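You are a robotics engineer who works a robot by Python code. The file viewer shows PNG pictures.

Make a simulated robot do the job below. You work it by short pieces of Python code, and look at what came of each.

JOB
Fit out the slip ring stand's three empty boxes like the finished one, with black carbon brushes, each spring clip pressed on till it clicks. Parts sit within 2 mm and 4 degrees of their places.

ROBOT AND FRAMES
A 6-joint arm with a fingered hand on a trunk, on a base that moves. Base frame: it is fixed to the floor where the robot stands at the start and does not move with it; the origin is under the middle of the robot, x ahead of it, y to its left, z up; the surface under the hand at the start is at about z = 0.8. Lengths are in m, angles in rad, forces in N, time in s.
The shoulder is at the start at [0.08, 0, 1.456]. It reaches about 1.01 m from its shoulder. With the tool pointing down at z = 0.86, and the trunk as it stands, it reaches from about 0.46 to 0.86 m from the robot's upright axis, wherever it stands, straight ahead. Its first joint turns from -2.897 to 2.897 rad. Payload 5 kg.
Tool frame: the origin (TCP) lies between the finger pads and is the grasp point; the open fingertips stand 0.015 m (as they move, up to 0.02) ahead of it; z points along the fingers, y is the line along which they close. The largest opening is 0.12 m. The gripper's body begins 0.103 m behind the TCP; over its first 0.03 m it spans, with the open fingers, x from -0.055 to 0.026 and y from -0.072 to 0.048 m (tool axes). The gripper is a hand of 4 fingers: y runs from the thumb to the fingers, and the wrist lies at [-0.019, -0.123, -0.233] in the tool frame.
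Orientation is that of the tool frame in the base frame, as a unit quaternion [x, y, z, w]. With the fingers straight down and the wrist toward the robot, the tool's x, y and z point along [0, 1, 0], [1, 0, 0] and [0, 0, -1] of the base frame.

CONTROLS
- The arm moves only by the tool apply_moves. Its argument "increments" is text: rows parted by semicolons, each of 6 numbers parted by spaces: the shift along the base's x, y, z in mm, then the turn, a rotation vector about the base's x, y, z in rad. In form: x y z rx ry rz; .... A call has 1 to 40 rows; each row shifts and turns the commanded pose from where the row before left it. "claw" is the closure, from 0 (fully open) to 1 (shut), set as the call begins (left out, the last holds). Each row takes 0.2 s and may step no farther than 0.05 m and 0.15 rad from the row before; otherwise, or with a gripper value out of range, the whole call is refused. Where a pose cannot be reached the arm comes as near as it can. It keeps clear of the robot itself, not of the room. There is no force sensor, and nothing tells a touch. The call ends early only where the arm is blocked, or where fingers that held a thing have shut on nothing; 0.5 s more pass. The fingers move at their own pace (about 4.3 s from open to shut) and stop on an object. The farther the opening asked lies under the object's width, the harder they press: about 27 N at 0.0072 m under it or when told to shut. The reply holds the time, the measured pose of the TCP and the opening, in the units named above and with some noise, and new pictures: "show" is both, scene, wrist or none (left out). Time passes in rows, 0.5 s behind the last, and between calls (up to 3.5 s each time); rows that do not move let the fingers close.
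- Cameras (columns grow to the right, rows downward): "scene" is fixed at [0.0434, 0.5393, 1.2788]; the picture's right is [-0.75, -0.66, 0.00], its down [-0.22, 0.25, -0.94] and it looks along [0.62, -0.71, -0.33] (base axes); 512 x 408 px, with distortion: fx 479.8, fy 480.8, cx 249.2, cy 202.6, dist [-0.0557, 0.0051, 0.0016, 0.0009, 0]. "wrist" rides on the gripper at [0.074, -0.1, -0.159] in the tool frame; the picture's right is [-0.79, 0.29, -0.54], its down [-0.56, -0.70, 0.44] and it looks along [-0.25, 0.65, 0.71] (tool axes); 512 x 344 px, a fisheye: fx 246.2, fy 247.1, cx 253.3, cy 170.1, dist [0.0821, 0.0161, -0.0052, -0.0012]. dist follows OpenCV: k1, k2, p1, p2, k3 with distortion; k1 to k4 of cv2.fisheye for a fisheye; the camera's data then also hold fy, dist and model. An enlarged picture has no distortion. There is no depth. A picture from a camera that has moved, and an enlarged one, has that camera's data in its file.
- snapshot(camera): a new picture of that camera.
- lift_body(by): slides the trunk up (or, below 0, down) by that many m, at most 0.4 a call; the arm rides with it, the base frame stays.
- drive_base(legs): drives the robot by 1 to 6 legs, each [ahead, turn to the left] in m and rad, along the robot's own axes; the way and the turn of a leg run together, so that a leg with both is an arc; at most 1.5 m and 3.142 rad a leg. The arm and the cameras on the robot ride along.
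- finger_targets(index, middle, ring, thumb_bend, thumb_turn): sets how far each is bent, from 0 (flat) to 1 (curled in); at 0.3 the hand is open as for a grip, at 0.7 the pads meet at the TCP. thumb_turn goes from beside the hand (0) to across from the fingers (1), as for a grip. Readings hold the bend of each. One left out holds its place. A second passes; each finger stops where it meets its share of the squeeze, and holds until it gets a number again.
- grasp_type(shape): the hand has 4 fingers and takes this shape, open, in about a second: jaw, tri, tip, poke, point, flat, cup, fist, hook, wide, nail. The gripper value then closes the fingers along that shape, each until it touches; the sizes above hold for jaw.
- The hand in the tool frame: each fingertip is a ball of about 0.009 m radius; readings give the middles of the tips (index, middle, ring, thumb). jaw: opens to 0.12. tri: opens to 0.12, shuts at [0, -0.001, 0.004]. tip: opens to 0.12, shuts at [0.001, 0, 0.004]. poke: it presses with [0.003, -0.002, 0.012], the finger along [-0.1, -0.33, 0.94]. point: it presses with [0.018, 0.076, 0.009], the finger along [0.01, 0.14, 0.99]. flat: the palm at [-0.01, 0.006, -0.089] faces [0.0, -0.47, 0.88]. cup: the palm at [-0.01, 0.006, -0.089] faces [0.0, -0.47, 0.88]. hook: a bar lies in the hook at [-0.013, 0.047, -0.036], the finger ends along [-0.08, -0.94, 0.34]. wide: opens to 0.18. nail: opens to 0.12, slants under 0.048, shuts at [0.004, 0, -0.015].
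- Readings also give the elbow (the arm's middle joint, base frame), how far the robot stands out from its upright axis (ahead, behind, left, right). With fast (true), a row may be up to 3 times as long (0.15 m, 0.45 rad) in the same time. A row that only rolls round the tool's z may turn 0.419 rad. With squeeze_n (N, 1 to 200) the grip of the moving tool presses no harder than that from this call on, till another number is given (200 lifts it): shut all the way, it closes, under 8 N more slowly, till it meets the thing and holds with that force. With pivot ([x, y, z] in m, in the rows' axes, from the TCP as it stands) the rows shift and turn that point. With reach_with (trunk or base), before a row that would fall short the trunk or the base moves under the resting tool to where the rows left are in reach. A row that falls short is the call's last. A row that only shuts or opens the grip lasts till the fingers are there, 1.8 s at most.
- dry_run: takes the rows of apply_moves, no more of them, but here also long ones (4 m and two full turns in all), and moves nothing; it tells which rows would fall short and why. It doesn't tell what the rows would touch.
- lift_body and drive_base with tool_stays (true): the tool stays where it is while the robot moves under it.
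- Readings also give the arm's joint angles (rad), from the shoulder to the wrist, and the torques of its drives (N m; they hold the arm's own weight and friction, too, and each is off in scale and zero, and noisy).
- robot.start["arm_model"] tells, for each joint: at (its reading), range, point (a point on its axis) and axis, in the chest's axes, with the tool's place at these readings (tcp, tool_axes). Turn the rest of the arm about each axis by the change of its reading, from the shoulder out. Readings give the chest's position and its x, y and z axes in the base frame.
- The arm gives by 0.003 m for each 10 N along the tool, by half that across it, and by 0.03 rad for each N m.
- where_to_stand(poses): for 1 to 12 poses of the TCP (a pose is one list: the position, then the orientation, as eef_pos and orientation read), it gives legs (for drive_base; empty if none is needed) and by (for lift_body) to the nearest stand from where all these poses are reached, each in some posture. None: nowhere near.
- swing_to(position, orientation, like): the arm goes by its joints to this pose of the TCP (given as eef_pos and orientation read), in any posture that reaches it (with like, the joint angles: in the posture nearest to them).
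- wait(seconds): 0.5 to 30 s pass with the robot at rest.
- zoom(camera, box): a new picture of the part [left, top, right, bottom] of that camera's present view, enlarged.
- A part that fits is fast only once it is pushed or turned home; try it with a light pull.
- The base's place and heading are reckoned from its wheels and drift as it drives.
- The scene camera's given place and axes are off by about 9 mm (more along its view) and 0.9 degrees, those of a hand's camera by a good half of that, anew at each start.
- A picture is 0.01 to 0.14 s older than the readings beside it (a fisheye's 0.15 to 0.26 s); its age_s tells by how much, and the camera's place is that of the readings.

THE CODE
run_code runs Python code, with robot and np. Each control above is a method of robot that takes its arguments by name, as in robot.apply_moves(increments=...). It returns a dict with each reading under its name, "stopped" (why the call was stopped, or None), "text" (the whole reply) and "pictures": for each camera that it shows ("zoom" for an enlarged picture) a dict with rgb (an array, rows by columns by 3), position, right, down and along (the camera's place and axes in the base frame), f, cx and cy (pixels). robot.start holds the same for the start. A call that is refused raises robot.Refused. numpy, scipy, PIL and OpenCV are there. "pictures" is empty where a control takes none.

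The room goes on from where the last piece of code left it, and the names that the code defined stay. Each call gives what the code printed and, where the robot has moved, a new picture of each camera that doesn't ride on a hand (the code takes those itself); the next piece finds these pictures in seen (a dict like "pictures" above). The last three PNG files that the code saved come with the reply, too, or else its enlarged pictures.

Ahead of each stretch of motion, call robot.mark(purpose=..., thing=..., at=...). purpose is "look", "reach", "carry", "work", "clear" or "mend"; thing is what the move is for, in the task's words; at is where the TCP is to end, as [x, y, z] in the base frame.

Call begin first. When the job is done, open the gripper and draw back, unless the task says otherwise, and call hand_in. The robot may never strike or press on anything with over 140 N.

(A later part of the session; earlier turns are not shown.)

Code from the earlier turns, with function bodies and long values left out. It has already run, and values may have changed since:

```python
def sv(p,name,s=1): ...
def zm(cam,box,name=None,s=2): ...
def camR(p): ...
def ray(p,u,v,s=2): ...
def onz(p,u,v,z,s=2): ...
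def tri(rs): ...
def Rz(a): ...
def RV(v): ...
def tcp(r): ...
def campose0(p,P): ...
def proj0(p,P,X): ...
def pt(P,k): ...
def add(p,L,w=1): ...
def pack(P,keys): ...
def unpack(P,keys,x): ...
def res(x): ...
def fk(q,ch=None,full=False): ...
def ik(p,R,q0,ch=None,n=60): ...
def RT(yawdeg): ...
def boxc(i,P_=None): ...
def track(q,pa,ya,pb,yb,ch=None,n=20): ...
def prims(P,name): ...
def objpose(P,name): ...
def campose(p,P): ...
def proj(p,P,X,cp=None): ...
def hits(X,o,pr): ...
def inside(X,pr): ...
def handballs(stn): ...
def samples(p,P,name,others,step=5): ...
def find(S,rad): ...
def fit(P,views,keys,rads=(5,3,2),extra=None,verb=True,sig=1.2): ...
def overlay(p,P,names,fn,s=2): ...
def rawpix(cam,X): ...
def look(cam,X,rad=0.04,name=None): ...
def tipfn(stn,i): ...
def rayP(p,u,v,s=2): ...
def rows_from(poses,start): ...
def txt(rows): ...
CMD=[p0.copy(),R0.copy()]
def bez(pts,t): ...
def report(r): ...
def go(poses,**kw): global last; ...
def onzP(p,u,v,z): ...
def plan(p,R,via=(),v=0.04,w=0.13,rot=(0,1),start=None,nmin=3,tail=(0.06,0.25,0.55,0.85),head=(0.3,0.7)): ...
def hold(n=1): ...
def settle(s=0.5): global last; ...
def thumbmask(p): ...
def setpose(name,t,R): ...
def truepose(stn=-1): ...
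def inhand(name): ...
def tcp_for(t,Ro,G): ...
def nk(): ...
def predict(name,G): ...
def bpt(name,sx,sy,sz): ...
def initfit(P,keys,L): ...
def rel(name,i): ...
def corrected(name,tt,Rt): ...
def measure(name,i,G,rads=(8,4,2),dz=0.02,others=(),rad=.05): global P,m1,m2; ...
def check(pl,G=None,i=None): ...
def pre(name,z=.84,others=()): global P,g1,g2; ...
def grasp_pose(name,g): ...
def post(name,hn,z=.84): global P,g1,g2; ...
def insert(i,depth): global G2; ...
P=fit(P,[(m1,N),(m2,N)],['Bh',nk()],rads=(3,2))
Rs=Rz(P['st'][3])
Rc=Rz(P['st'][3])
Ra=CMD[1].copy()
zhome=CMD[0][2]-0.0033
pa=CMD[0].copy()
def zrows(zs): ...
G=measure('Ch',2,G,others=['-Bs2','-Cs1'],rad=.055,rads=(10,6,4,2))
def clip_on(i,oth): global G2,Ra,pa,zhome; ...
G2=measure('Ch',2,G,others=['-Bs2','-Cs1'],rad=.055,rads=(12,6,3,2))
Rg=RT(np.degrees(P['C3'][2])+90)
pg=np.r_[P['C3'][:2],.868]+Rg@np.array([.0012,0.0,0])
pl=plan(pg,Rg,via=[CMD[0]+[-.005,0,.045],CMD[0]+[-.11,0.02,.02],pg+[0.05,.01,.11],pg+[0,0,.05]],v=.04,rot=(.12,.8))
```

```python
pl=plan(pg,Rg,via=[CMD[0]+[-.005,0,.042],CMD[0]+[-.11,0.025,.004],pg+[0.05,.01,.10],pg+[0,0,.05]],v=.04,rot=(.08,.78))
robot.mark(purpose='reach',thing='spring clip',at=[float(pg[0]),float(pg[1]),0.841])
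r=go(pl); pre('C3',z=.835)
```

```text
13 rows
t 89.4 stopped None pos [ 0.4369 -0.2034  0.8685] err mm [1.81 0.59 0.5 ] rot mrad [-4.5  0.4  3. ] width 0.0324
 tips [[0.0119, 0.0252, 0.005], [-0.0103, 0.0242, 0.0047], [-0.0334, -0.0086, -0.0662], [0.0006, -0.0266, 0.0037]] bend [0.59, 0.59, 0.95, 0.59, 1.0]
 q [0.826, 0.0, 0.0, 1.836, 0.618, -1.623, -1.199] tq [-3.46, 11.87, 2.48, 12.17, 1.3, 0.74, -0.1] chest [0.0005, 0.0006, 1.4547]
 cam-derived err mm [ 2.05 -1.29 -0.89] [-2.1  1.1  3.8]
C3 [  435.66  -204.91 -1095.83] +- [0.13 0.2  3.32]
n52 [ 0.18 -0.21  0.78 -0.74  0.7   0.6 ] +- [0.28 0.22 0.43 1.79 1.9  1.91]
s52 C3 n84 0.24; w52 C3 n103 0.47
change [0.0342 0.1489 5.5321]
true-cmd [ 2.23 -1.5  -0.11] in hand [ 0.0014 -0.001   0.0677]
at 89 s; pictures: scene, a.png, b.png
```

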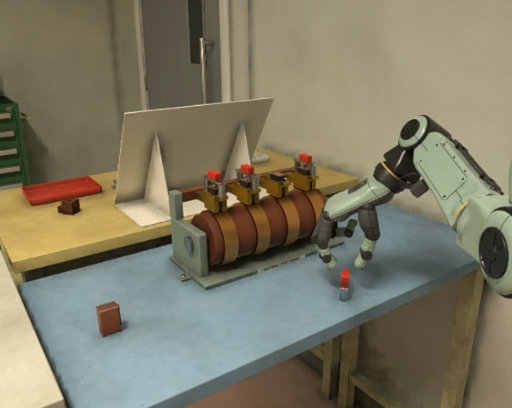

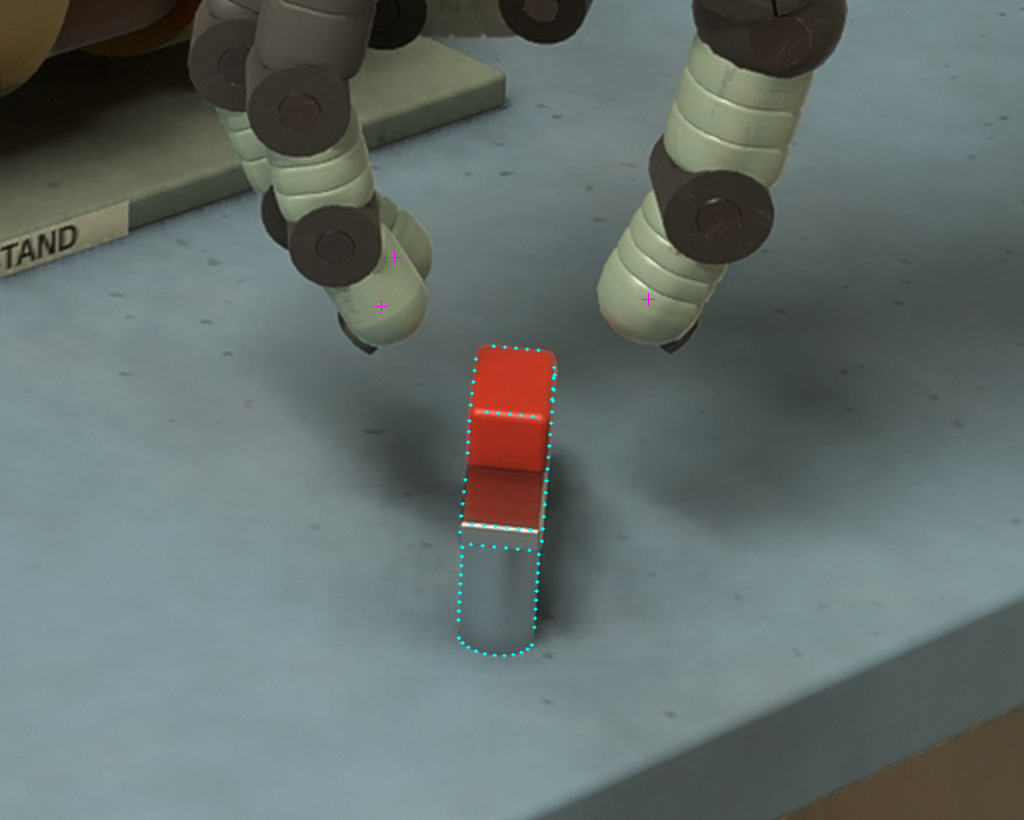

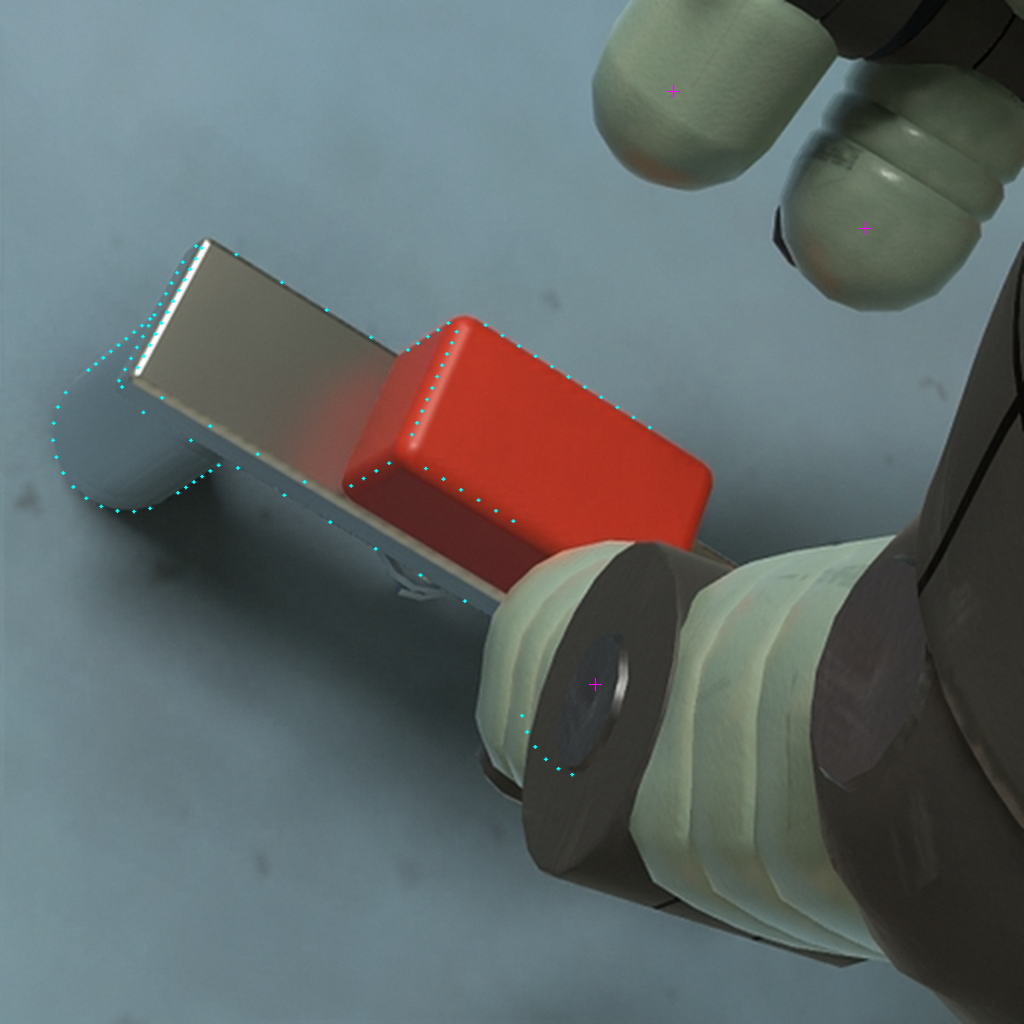

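```python
pg,Rg=grasp_pose('C3',[0,-.0013,.0412])
r=go(plan(pg,Rg,via=[pg+[0,0,.02]],v=.012,tail=(.25,.7),head=(.7,)))
r=go(hold(),claw=1.0,squeeze_n=18)
G=post('C3','Ch',z=.83)
pt_,Rt_=tcp_for(boxc(3)+[0,0,.017],Rc,G); pt_=pt_+np.array([-.0016,.0028,0])
pl=plan(pt_,Rt_,via=[CMD[0]+[0,0,.09],CMD[0]+[0.07,-0.025,.185],pt_+[-.09,.025,.010],pt_+[-.006,0,.014]],v=.04,w=.14,rot=(.3,.92)); check(pl,G,3)
```

```text
3 rows
t 90.4 stopped None pos [ 0.4353 -0.2033  0.8422] err mm [ 0.71 -0.49  0.7 ] rot mrad [-4.5  0.4 -2.5] width 0.0324
 tips [[0.0119, 0.0252, 0.005], [-0.0103, 0.0242, 0.0047], [-0.0334, -0.0086, -0.0662], [0.0006, -0.0266, 0.0037]] bend [0.59, 0.59, 0.95, 0.59, 1.0]
 q [0.826, -0.01, 0.0, 1.772, 0.616, -1.562, -1.241] tq [-3.85, 11.08, 3.31, 13.0, 1.3, 0.66, -0.08] chest [0.0005, 0.0007, 1.4548]
 cam-derived err mm [ 2.23 -1.51 -0.3 ] [-1.9 -1.4 -1.4]
1 rows
t 92.1 stopped None pos [ 0.4343 -0.2037  0.8409] err mm [-0.29 -0.89 -0.6 ] rot mrad [-4.5  0.4 -2.5] width 0.0095
 tips [[0.0109, 0.0116, 0.005], [-0.0119, 0.0118, 0.0048], [-0.0326, -0.0079, -0.0726], [-0.0001, -0.0173, 0.0028]] bend [0.67, 0.68, 0.99, 0.65, 1.0]
 q [0.826, -0.01, 0.0, 1.772, 0.616, -1.56, -1.243] tq [-3.42, 12.24, 2.29, 13.03, 1.32, 0.58, -0.05] chest [0.0006, 0.0006, 1.4547]
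 cam-derived err mm [ 1.43 -1.68 -1.35] [-3.  -1.5 -3. ]
Ch [  434.19  -205.7    799.53    18.77    14.44 -1085.41] +- [0.37 0.55 0.4  5.1  6.05 6.83]
n54 [-0.17 -0.05  0.04 -0.28  0.16  0.07] +- [0.3  0.53 0.42 1.98 1.97 1.98]
s54 Ch n66 0.29; w54 Ch n101 0.47
(array([-0.0001, -0.002 ,  0.0407]), array([[-0.9995,  0.0134, -0.0268],
       [ 0.0133,  0.9999,  0.004 ],
       [ 0.0269,  0.0037, -0.9996]]))
[ 0.435  -0.203   0.8528] 27 [-0.2349  0.0125 -0.1613] [ 1.801 -1.592 -1.224] 0.0
[ 0.439  -0.2044  0.8789] 27 [-0.2307  0.0122 -0.1352] [ 1.858 -1.651 -1.176] 0.0
[ 0.4508 -0.2086  0.9146] 27 [-0.2182  0.0113 -0.0996] [ 1.911 -1.724 -1.106] 0.0
[ 0.4683 -0.2148  0.9475] 27 [-0.1997  0.01   -0.0667] [ 1.932 -1.783 -1.04 ] 0.0
[ 0.491  -0.2227  0.9766] 28 [-0.1757  0.0085 -0.0375] [ 1.917 -1.829 -0.991] 0.0
[ 0.5182 -0.232   1.0011] 33 [-0.1467  0.0066 -0.0131] [ 1.839 -1.885 -1.022] 0.0
[ 0.5433 -0.2405  1.0169] 41 [-0.1199  0.005   0.0027] [ 1.725 -1.932 -1.11 ] 0.0
[ 0.5648 -0.2475  1.0265] 48 [-0.0969  0.0038  0.0123] [ 1.601 -1.967 -1.215] 0.0
[ 0.5853 -0.2541  1.0328] 56 [-0.0749  0.0029  0.0186] [ 1.464 -1.992 -1.334] 0.0
[ 0.6062 -0.2607  1.0367] 63 [-0.0525  0.0022  0.0225] [ 1.307 -2.005 -1.467] 0.0
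[ 0.6263 -0.2667  1.038 ] 70 [-0.0312  0.0018  0.0239] [ 1.14  -2.    -1.598] 0.0
[ 0.6442 -0.2718  1.0364] 74 [-0.0124  0.0018  0.0222] [ 0.986 -1.968 -1.694] 0.0
[ 0.6527 -0.2738  1.0329] 74 [-0.0037  0.0021  0.0188] [ 0.92  -1.937 -1.717] 0.0
[ 0.654  -0.274   1.0312] 74 [-0.0023  0.0023  0.017 ] [ 0.907 -1.929 -1.722] 0.0
every row is in reach
at 92 s; pictures: scene, a.png, b.png
```

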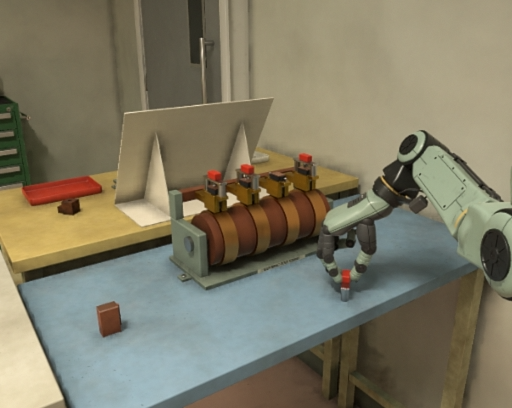

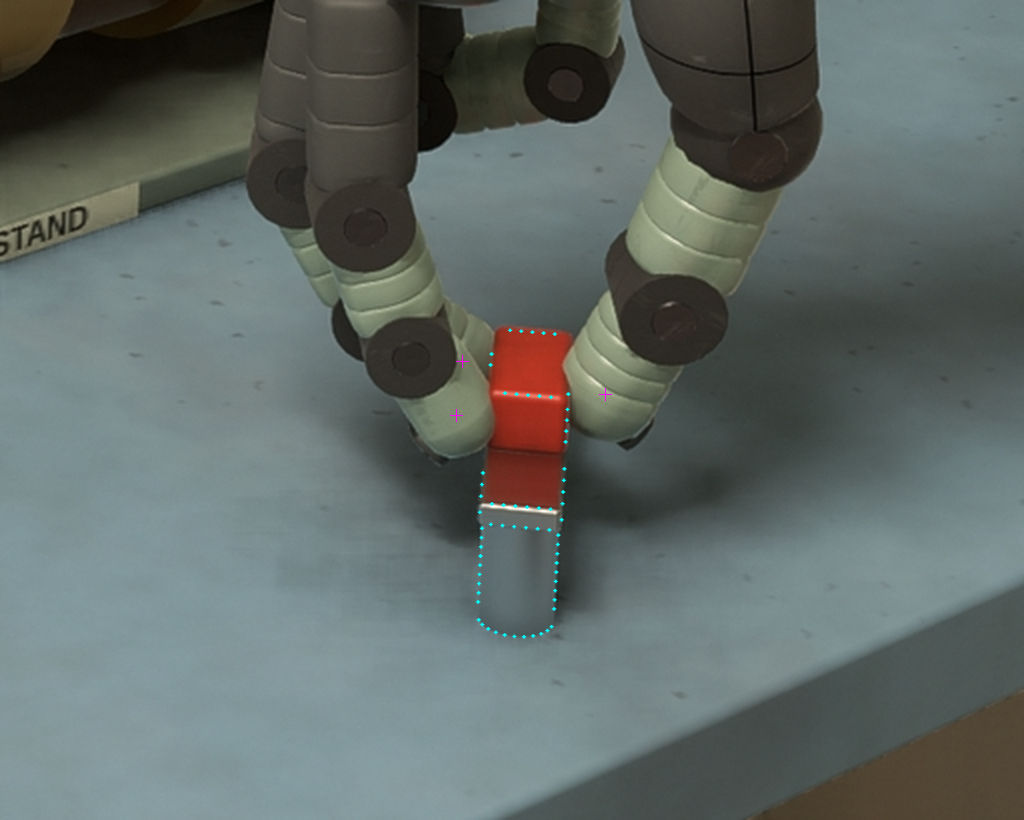

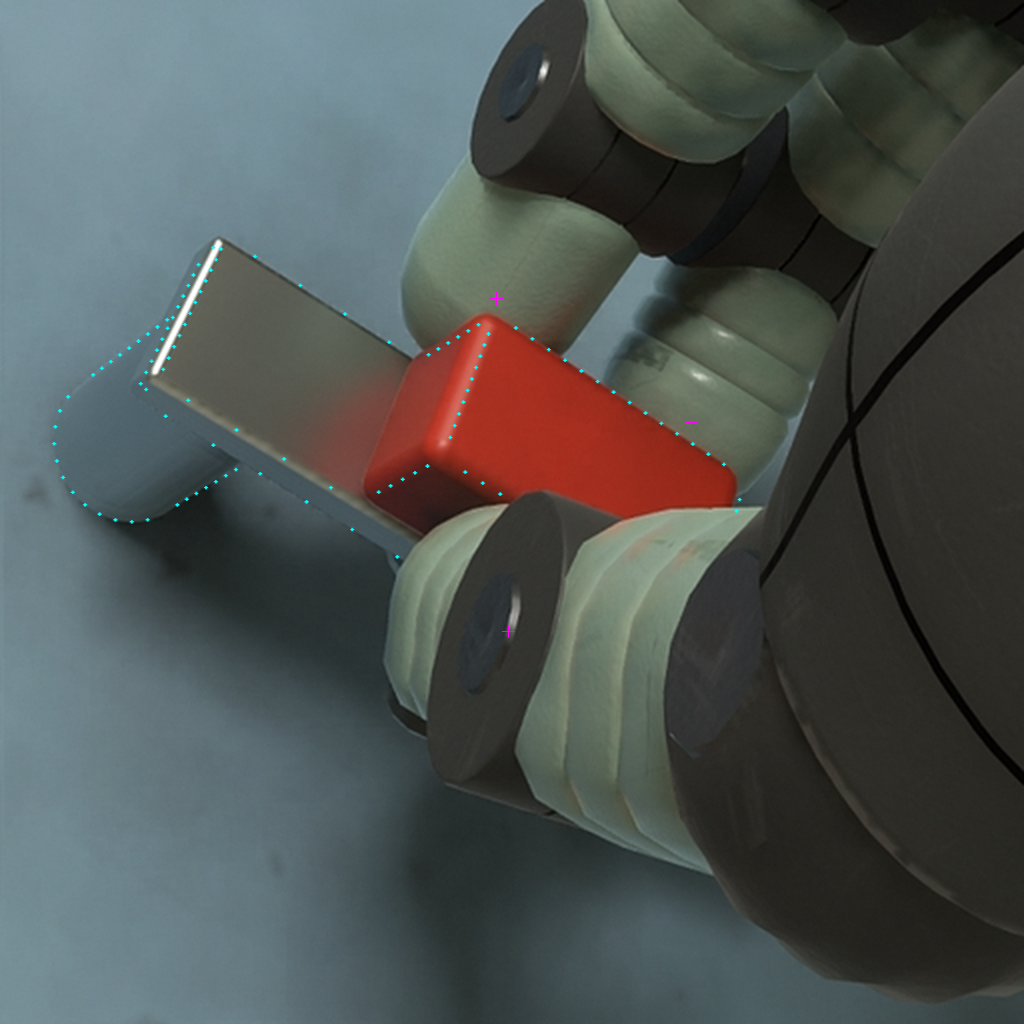

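```python
G=(np.array([-.0002,-.0014,.0414]),G2[1].copy())
pt_,Rt_=tcp_for(boxc(3)+[0,0,.017],Rc,G); pt_=pt_+np.array([-.0016,.0026,0])
pl=plan(pt_,Rt_,via=[CMD[0]+[0,0,.09],CMD[0]+[0.07,-0.025,.183],pt_+[-.09,.025,.008],pt_+[-.006,0,.013]],v=.04,w=.14,rot=(.32,.94)); check(pl,G,3)
d=robot.dry_run(increments=txt(rows_from(pl,CMD))); assert 'every row is in reach' in d['text']
robot.mark(purpose='carry',thing='spring clip',at=[float(v) for v in boxc(3)+[0,0,.046]])
oth=['-Bs3','-Cs2','-Cs1']
r=go(pl+[pl[-1]]*2); G=measure('Ch',3,G,rads=(14,8,4,2),dz=.025,others=oth,rad=.055)
```

```text
[ 0.435  -0.203   0.8529] 27 [-0.2344  0.0128 -0.162 ] [ 1.801 -1.592 -1.224] 0.0
[ 0.4391 -0.2044  0.8791] 27 [-0.2301  0.0125 -0.1359] [ 1.858 -1.651 -1.176] 0.0
[ 0.451  -0.2087  0.9148] 27 [-0.2175  0.0116 -0.1001] [ 1.91  -1.724 -1.106] 0.0
[ 0.4689 -0.215   0.9476] 27 [-0.1985  0.0103 -0.0673] [ 1.93  -1.782 -1.039] 0.0
[ 0.492  -0.2231  0.9766] 27 [-0.1742  0.0087 -0.0384] [ 1.916 -1.825 -0.985] 0.0
[ 0.5195 -0.2326  1.0008] 32 [-0.145   0.0068 -0.0141] [ 1.841 -1.876 -1.003] 0.0
[ 0.5463 -0.2416  1.0171] 39 [-0.1167  0.0052  0.0022] [ 1.719 -1.925 -1.088] 0.0
[ 0.5685 -0.2489  1.0267] 47 [-0.0932  0.0039  0.0117] [ 1.589 -1.96  -1.193] 0.0
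[ 0.5891 -0.2555  1.0328] 55 [-0.0713  0.0029  0.0179] [ 1.446 -1.985 -1.313] 0.0
[ 0.6098 -0.262   1.0366] 62 [-0.0494  0.0022  0.0217] [ 1.283 -1.998 -1.446] 0.0
[ 0.6289 -0.2677  1.0379] 69 [-0.0294  0.0017  0.023 ] [ 1.114 -1.994 -1.576] 0.0
[ 0.6449 -0.2722  1.0367] 73 [-0.0126  0.0016  0.0218] [ 0.96  -1.967 -1.675] 0.0
[ 0.6535 -0.2743  1.0336] 73 [-0.0037  0.0019  0.0187] [ 0.885 -1.937 -1.707] 0.0
[ 0.655  -0.2745  1.0319] 73 [-0.0022  0.0021  0.017 ] [ 0.871 -1.928 -1.712] 0.0
every row is in reach
16 rows
t 95.5 stopped None pos [ 0.6548 -0.2754  1.0303] err mm [-0.19 -0.86 -1.6 ] rot mrad [-2.  -4.3 -4.6] width 0.0093
 tips [[0.0109, 0.0116, 0.005], [-0.0109, 0.0116, 0.0047], [-0.0324, -0.0042, -0.0783], [-0.0001, -0.0173, 0.0028]] bend [0.68, 0.68, 1.0, 0.65, 1.0]
 q [0.618, 0.902, 0.0, 0.873, 0.648, -1.923, -1.709] tq [-3.63, 30.04, 2.87, 12.45, 1.42, -0.07, 0.0] chest [0.0008, 0.0004, 1.4547]
 cam-derived err mm [ 0.88 -1.29 -0.96] [ 1.6 -2.3 -6.4]
Ch [ 655.86 -279.1   990.81  -12.18    6.48 -296.73] +- [0.1  0.14 0.12 4.91 3.86 3.42]
n55 [ 0.56 -0.7   0.71 -1.57 -0.28  0.03] +- [0.16 0.16 0.34 1.77 1.64 1.54]
s55 Ch n82 0.22; s55 S3 n119 0.24; w55 Ch n93 0.38; w55 S3 n145 0.90
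Ch vs box 3 mm [-0.37 -0.32 17.3 ] deg [-0.77  0.16 -1.48]
in hand [-0.0001 -0.0023  0.0409] [0.8254 0.2925 1.1094]
at 96 s; pictures: scene, a.png, b.png
```

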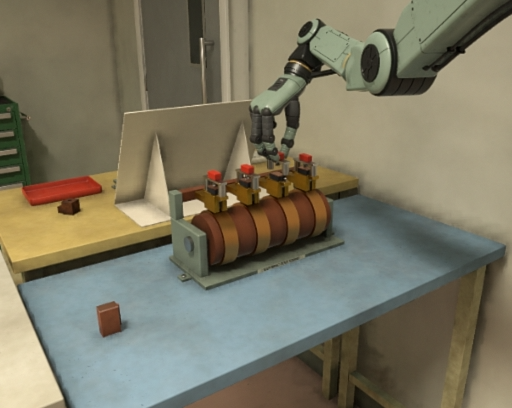

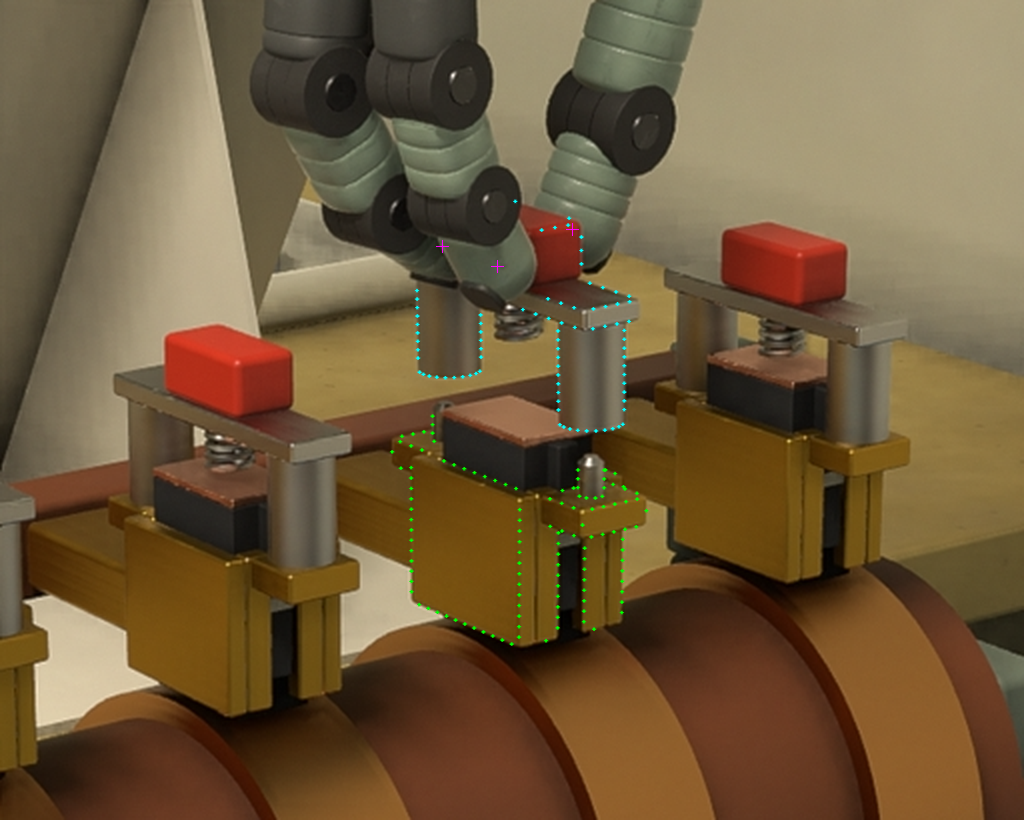

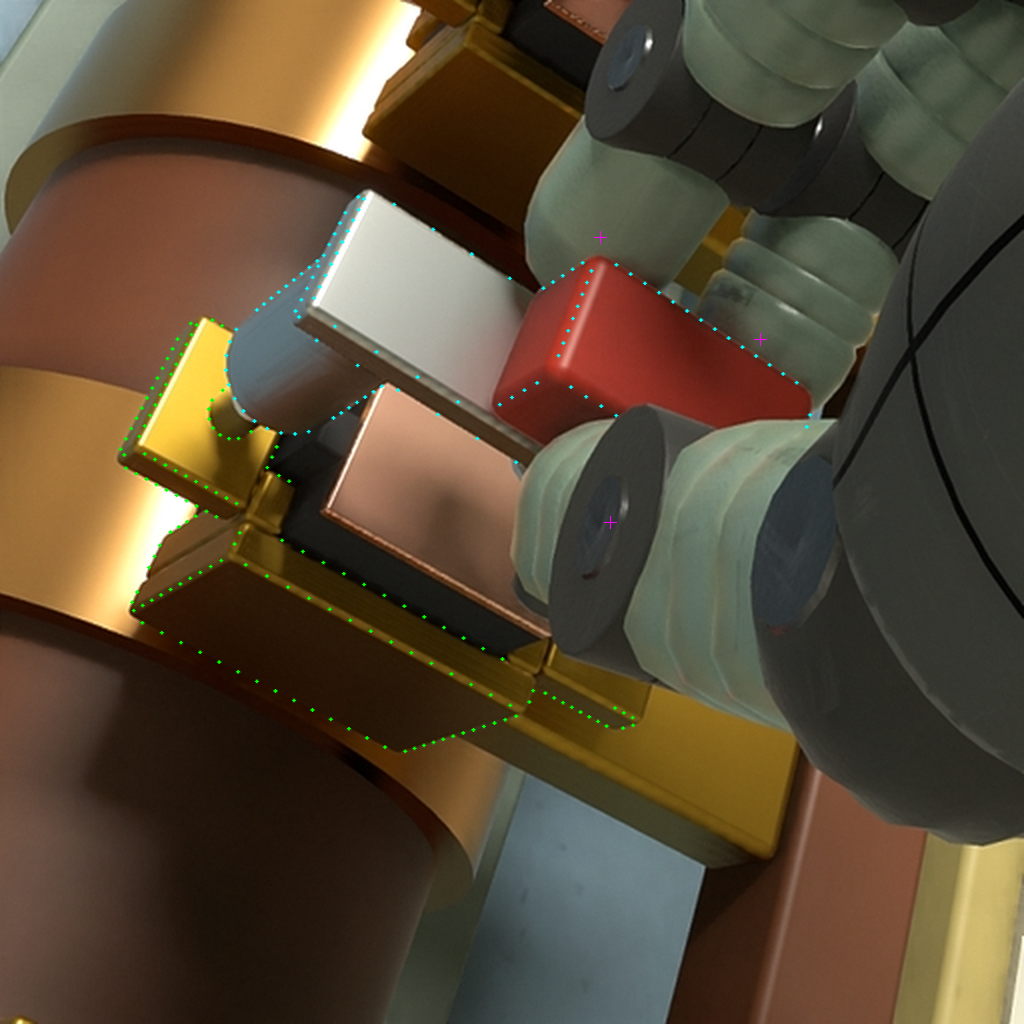

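```python
pl=plan(*corrected('Ch',boxc(3)+Rs@np.array([-.0004,-.0002,.0118]),Rc),v=.004,tail=(.2,.7),head=(.8,)); r=go(pl+[pl[-1]]*2); G=measure('Ch',3,G,others=oth,rad=.055,rads=(10,6,4,2))
```

```text
5 rows
t 96.7 stopped None pos [ 0.6548 -0.277   1.0258] err mm [ 0.12 -2.09 -0.63] rot mrad [-6.8 -3.1 -0.2] width 0.0097
 tips [[0.0116, 0.0108, 0.005], [-0.0103, 0.0119, 0.0048], [-0.0324, -0.0042, -0.0783], [-0.0001, -0.0173, 0.0028]] bend [0.68, 0.68, 1.0, 0.64, 1.0]
 q [0.62, 0.915, 0.0, 0.831, 0.646, -1.916, -1.756] tq [-3.59, 29.72, 2.64, 12.52, 1.31, -0.2, -0.04] chest [0.0007, 0.0004, 1.4547]
 cam-derived err mm [ 1.45 -3.27 -0.22] [-6.  -2.4 -0.9]
Ch [ 655.53 -279.7   984.95   -2.86    1.81 -234.53] +- [0.1  0.13 0.13 4.58 3.99 3.33]
n56 [-0.22  0.41  0.01 -0.35  0.25 -0.41] +- [0.16 0.16 0.32 1.75 1.63 1.56]
s56 Ch n88 0.17; s56 S3 n118 0.24; w56 Ch n97 0.24; w56 S3 n133 0.60
Ch vs box 3 mm [-0.53 -0.99 11.44] deg [-0.18  0.06  2.08]
in hand [ 0.0002 -0.0019  0.0413] [-0.1938  0.1429 -1.7863]
at 97 s; pictures: scene, a.png, b.png
```

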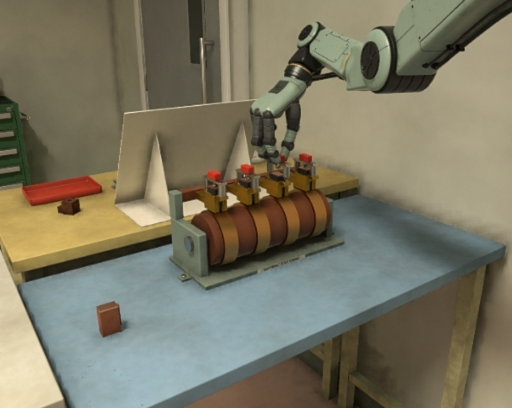

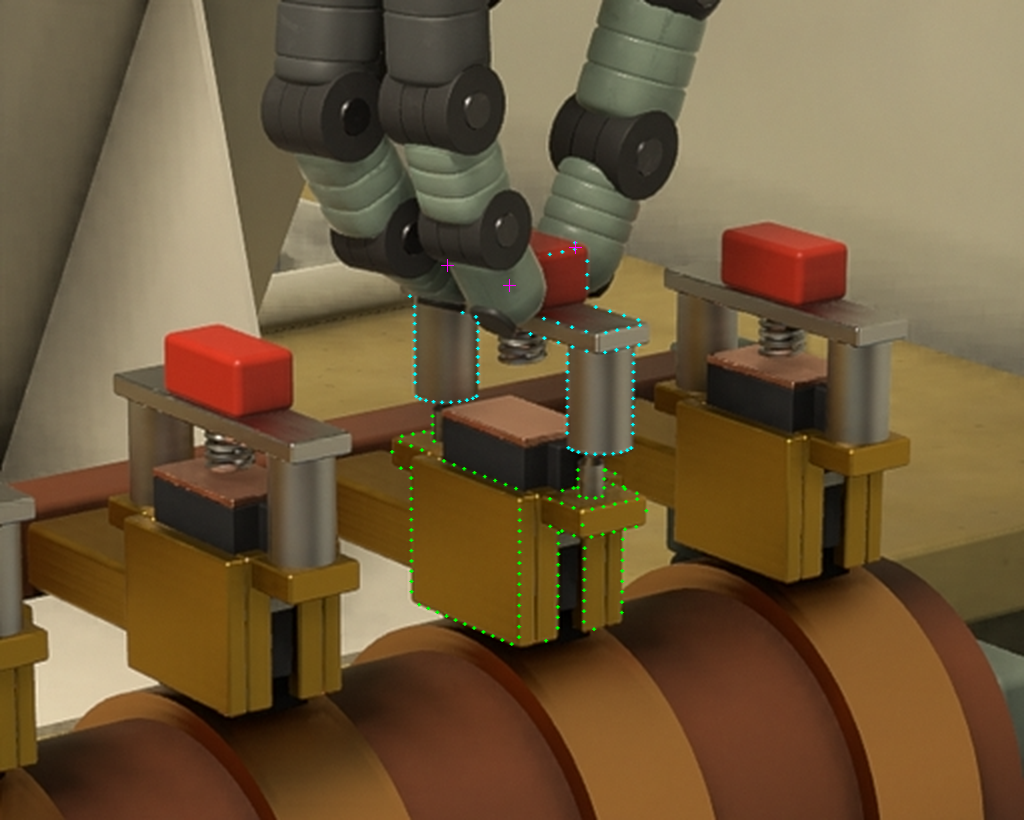

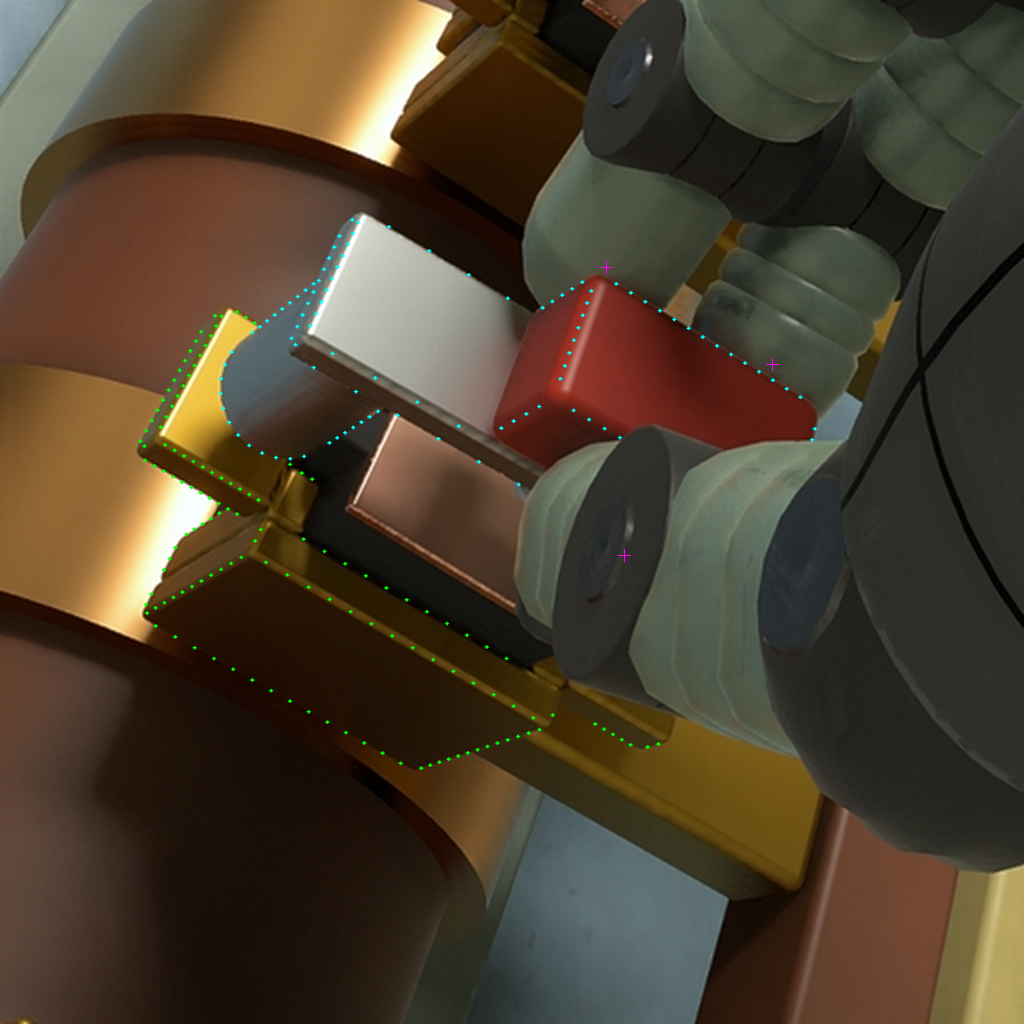

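```python
r=settle(0.8); G=measure('Ch',3,G,others=oth,rad=.055,rads=(10,6,4,2))
```

```text
t 97.5 stopped None pos [ 0.6548 -0.2769  1.0257] err mm [ 0.12 -1.99 -0.73] rot mrad [-6.8 -3.1 -0.2] width 0.01
 tips [[0.0116, 0.0108, 0.005], [-0.0103, 0.0119, 0.0048], [-0.0324, -0.0042, -0.0783], [-0.0001, -0.0173, 0.0028]] bend [0.68, 0.68, 1.0, 0.64, 1.0]
 q [0.62, 0.915, 0.0, 0.831, 0.646, -1.916, -1.756] tq [-3.04, 30.5, 3.31, 12.21, 1.3, -0.09, -0.09] chest [0.0007, 0.0005, 1.4547]
 cam-derived err mm [ 1.43 -3.28 -0.33] [-6.  -2.3 -0.8]
Ch [ 655.34 -279.77  984.93   -7.94    2.17 -240.5 ] +- [0.11 0.14 0.13 4.73 4.13 3.32]
n57 [-0.27  0.49  0.03 -0.2   0.27 -0.45] +- [0.16 0.16 0.32 1.76 1.63 1.55]
s57 Ch n88 0.17; s57 S3 n119 0.24; w57 Ch n97 0.29; w57 S3 n135 0.62
Ch vs box 3 mm [-0.69 -1.11 11.42] deg [-0.47  0.01  1.74]
in hand [ 0.0002 -0.0021  0.0412] [ 0.293  -0.0679  0.3389]
at 98 s; pictures: scene, a.png, b.png
```

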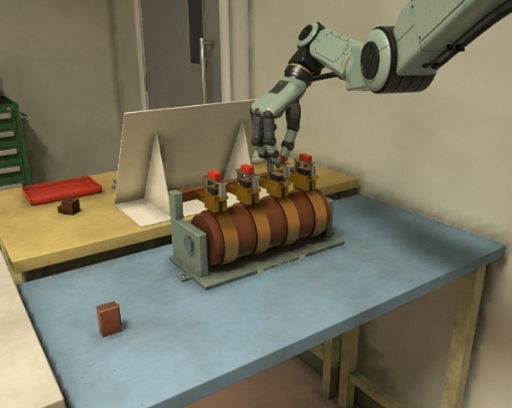

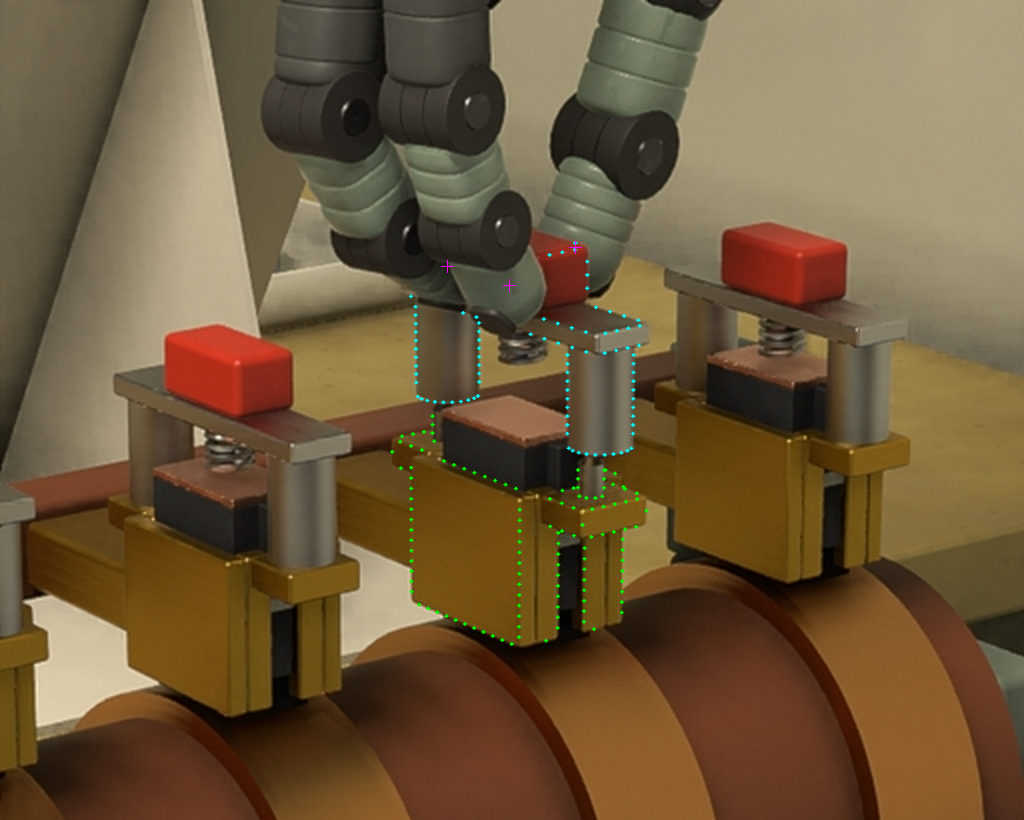

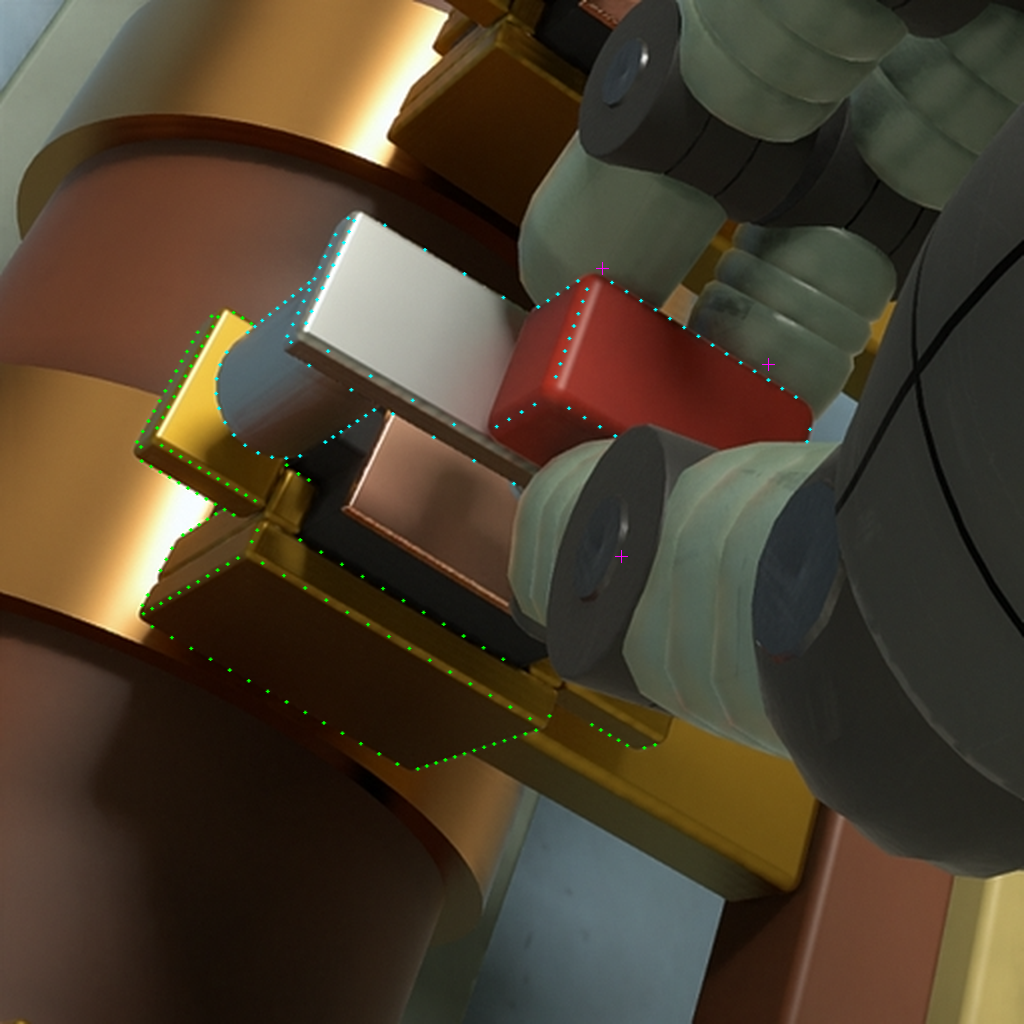

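```python
t_,R_=objpose(P,'Ch')
pa,Ra=corrected('Ch',boxc(3)+Rs@np.array([-.0004,-.0004,.0114]),Rz(np.radians(-1.4))@R_)
r=go([(pa,Ra)]*3); G=measure('Ch',3,G,others=oth,rad=.055,rads=(10,6,4,2))
```

```text
3 rows
t 98.2 stopped None pos [ 0.6566 -0.275   1.0257] err mm [ 1.39 -0.69 -0.71] rot mrad [ 2.3  3.8 -2.1] width 0.0097
 tips [[0.0113, 0.0121, 0.0049], [-0.0103, 0.0119, 0.0048], [-0.0324, -0.0042, -0.0783], [0.0012, -0.0178, 0.0022]] bend [0.68, 0.68, 1.0, 0.64, 1.0]
 q [0.621, 0.913, 0.0, 0.833, 0.653, -1.909, -1.73] tq [-3.54, 29.97, 3.01, 11.64, 1.45, -0.25, -0.06] chest [0.0008, 0.0003, 1.4547]
 cam-derived err mm [ 1.97 -2.85 -0.51] [ 1.3  2.4 -0. ]
Ch [ 655.91 -278.04  984.8     1.43    2.63 -275.23] +- [0.12 0.14 0.13 4.97 4.21 3.6 ]
n58 [-0.57  0.88  0.12 -0.43  0.76 -0.02] +- [0.17 0.16 0.33 1.77 1.68 1.56]
s58 Ch n89 0.47; s58 S3 n120 0.27; w58 Ch n94 0.28; w58 S3 n145 0.55
Ch vs box 3 mm [-0.61  0.72 11.29] deg [ 0.04  0.17 -0.25]
in hand [ 0.0002 -0.0021  0.0412] [-0.1905 -0.2312  0.6608]
at 98 s; pictures: scene, a.png, b.png
```

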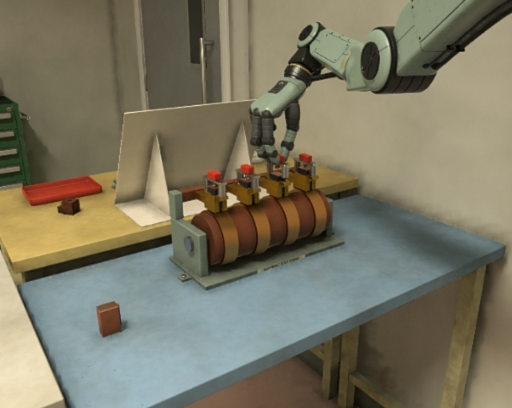

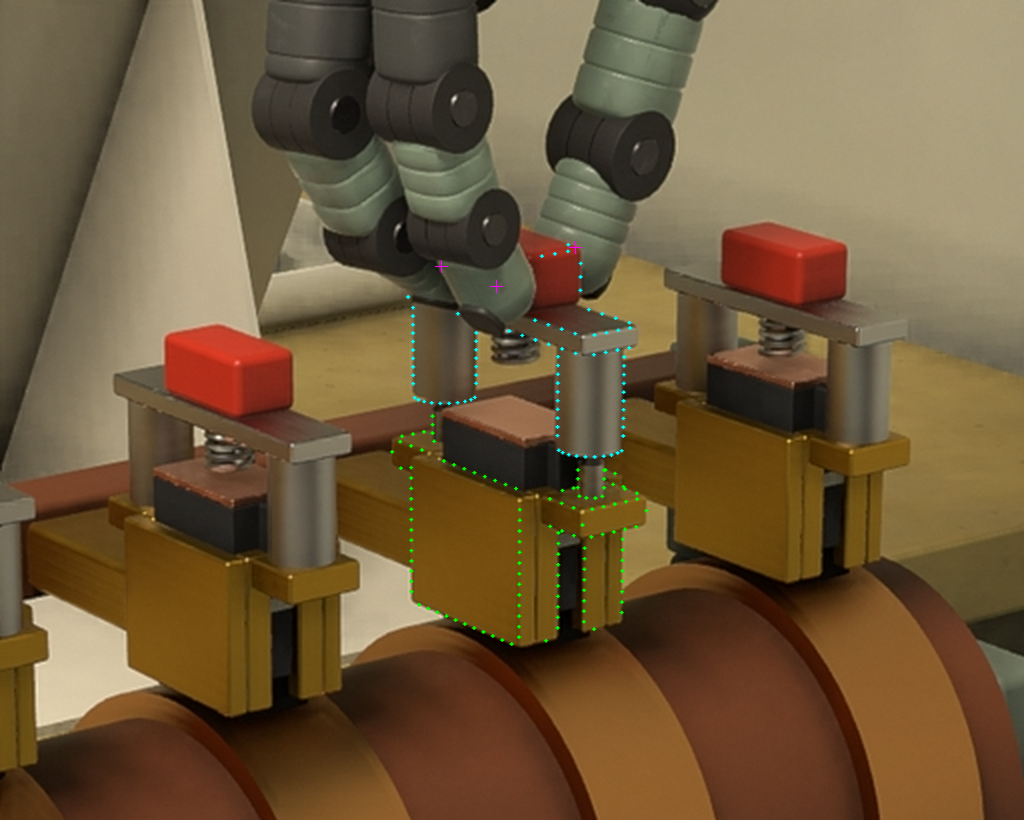

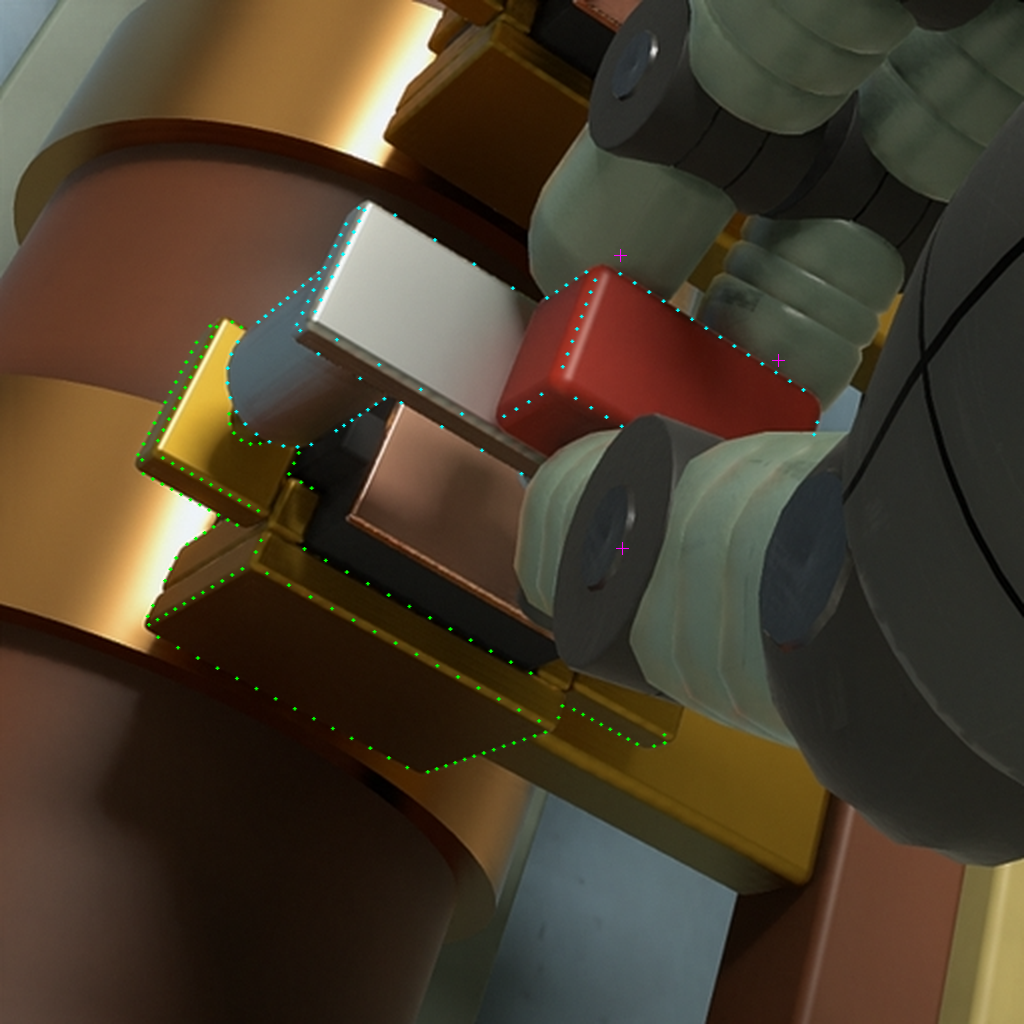

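```python
t_,R_=objpose(P,'Ch'); setpose('Ch',t_+Rs@np.array([.0002,-.0003,0]),R_)   # small steps overshoot: take out only part of the offset
ok=clip_on(3,oth)
```

```text
7 rows
t 99.7 stopped None pos [ 0.6554 -0.276   1.0183] err mm [ 0.12 -1.32 -0.62] rot mrad [2.3 3.8 0.2] width 0.0096
 tips [[0.0113, 0.0121, 0.0049], [-0.0103, 0.0119, 0.0048], [-0.0324, -0.0042, -0.0783], [0.0012, -0.0178, 0.0022]] bend [0.68, 0.68, 1.0, 0.64, 1.0]
 q [0.623, 0.913, 0.0, 0.81, 0.649, -1.892, -1.747] tq [-3.19, 30.5, 2.85, 11.84, 1.23, 0.07, -0.13] chest [0.0008, 0.0005, 1.4547]
 cam-derived err mm [ 1.22 -2.42 -0.89] [ 3.   3.5 -1.1]
Ch [ 656.34 -278.8   977.77   14.78  -12.85 -287.73] +- [0.11 0.14 0.17 5.   4.9  3.66]
n59 [ 0.33 -0.06  0.48 -0.64 -0.69 -0.94] +- [0.17 0.17 0.37 1.82 1.7  1.72]
s59 Ch n75 0.26; s59 S3 n108 0.26; w59 Ch n95 0.32; w59 S3 n123 0.92
Ch vs box 3 mm [0.   0.09 4.25] deg [ 1.02 -0.47 -0.96]
in hand [ 0.     -0.002   0.0407] [-0.8995 -0.6286  0.5988]
7 rows
t 101.3 stopped None pos [ 0.6559 -0.2752  1.0128] err mm [ 0.62 -0.52  4.18] rot mrad [-2.6 -1.5 -2.1] width 0.0102
 tips [[0.0117, 0.0105, 0.005], [-0.0105, 0.0126, 0.0035], [-0.0324, -0.0042, -0.0783], [0.0012, -0.0178, 0.0022]] bend [0.68, 0.68, 1.0, 0.64, 1.0]
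 q [0.621, 0.911, 0.0, 0.798, 0.644, -1.876, -1.756] tq [-2.51, 25.19, 3.03, 10.25, 0.4, 0.58, -0.27] chest [-0.0004, -0.0001, 1.4562]
 cam-derived err mm [ 2.55 -1.93  4.44] [-1.4 -2.3 -0.2]
Ch [ 656.34 -278.91  973.59   -0.64    2.59 -287.28] +- [0.11 0.17 0.15 5.8  4.74 4.1 ]
n60 [-0.66 -0.07  0.65 -0.83  1.18 -0.59] +- [0.16 0.16 0.35 1.83 1.76 1.74]
s60 Ch n71 0.24; s60 S3 n99 0.26; w60 Ch n93 0.27; w60 S3 n123 0.78
Ch vs box 3 mm [ 0.03 -0.01  0.08] deg [-0.08  0.13 -0.94]
in hand [ 0.0004 -0.0025  0.0401] [0.0127 0.2481 0.6498]
at 101 s; pictures: scene, a.png, b.png
```

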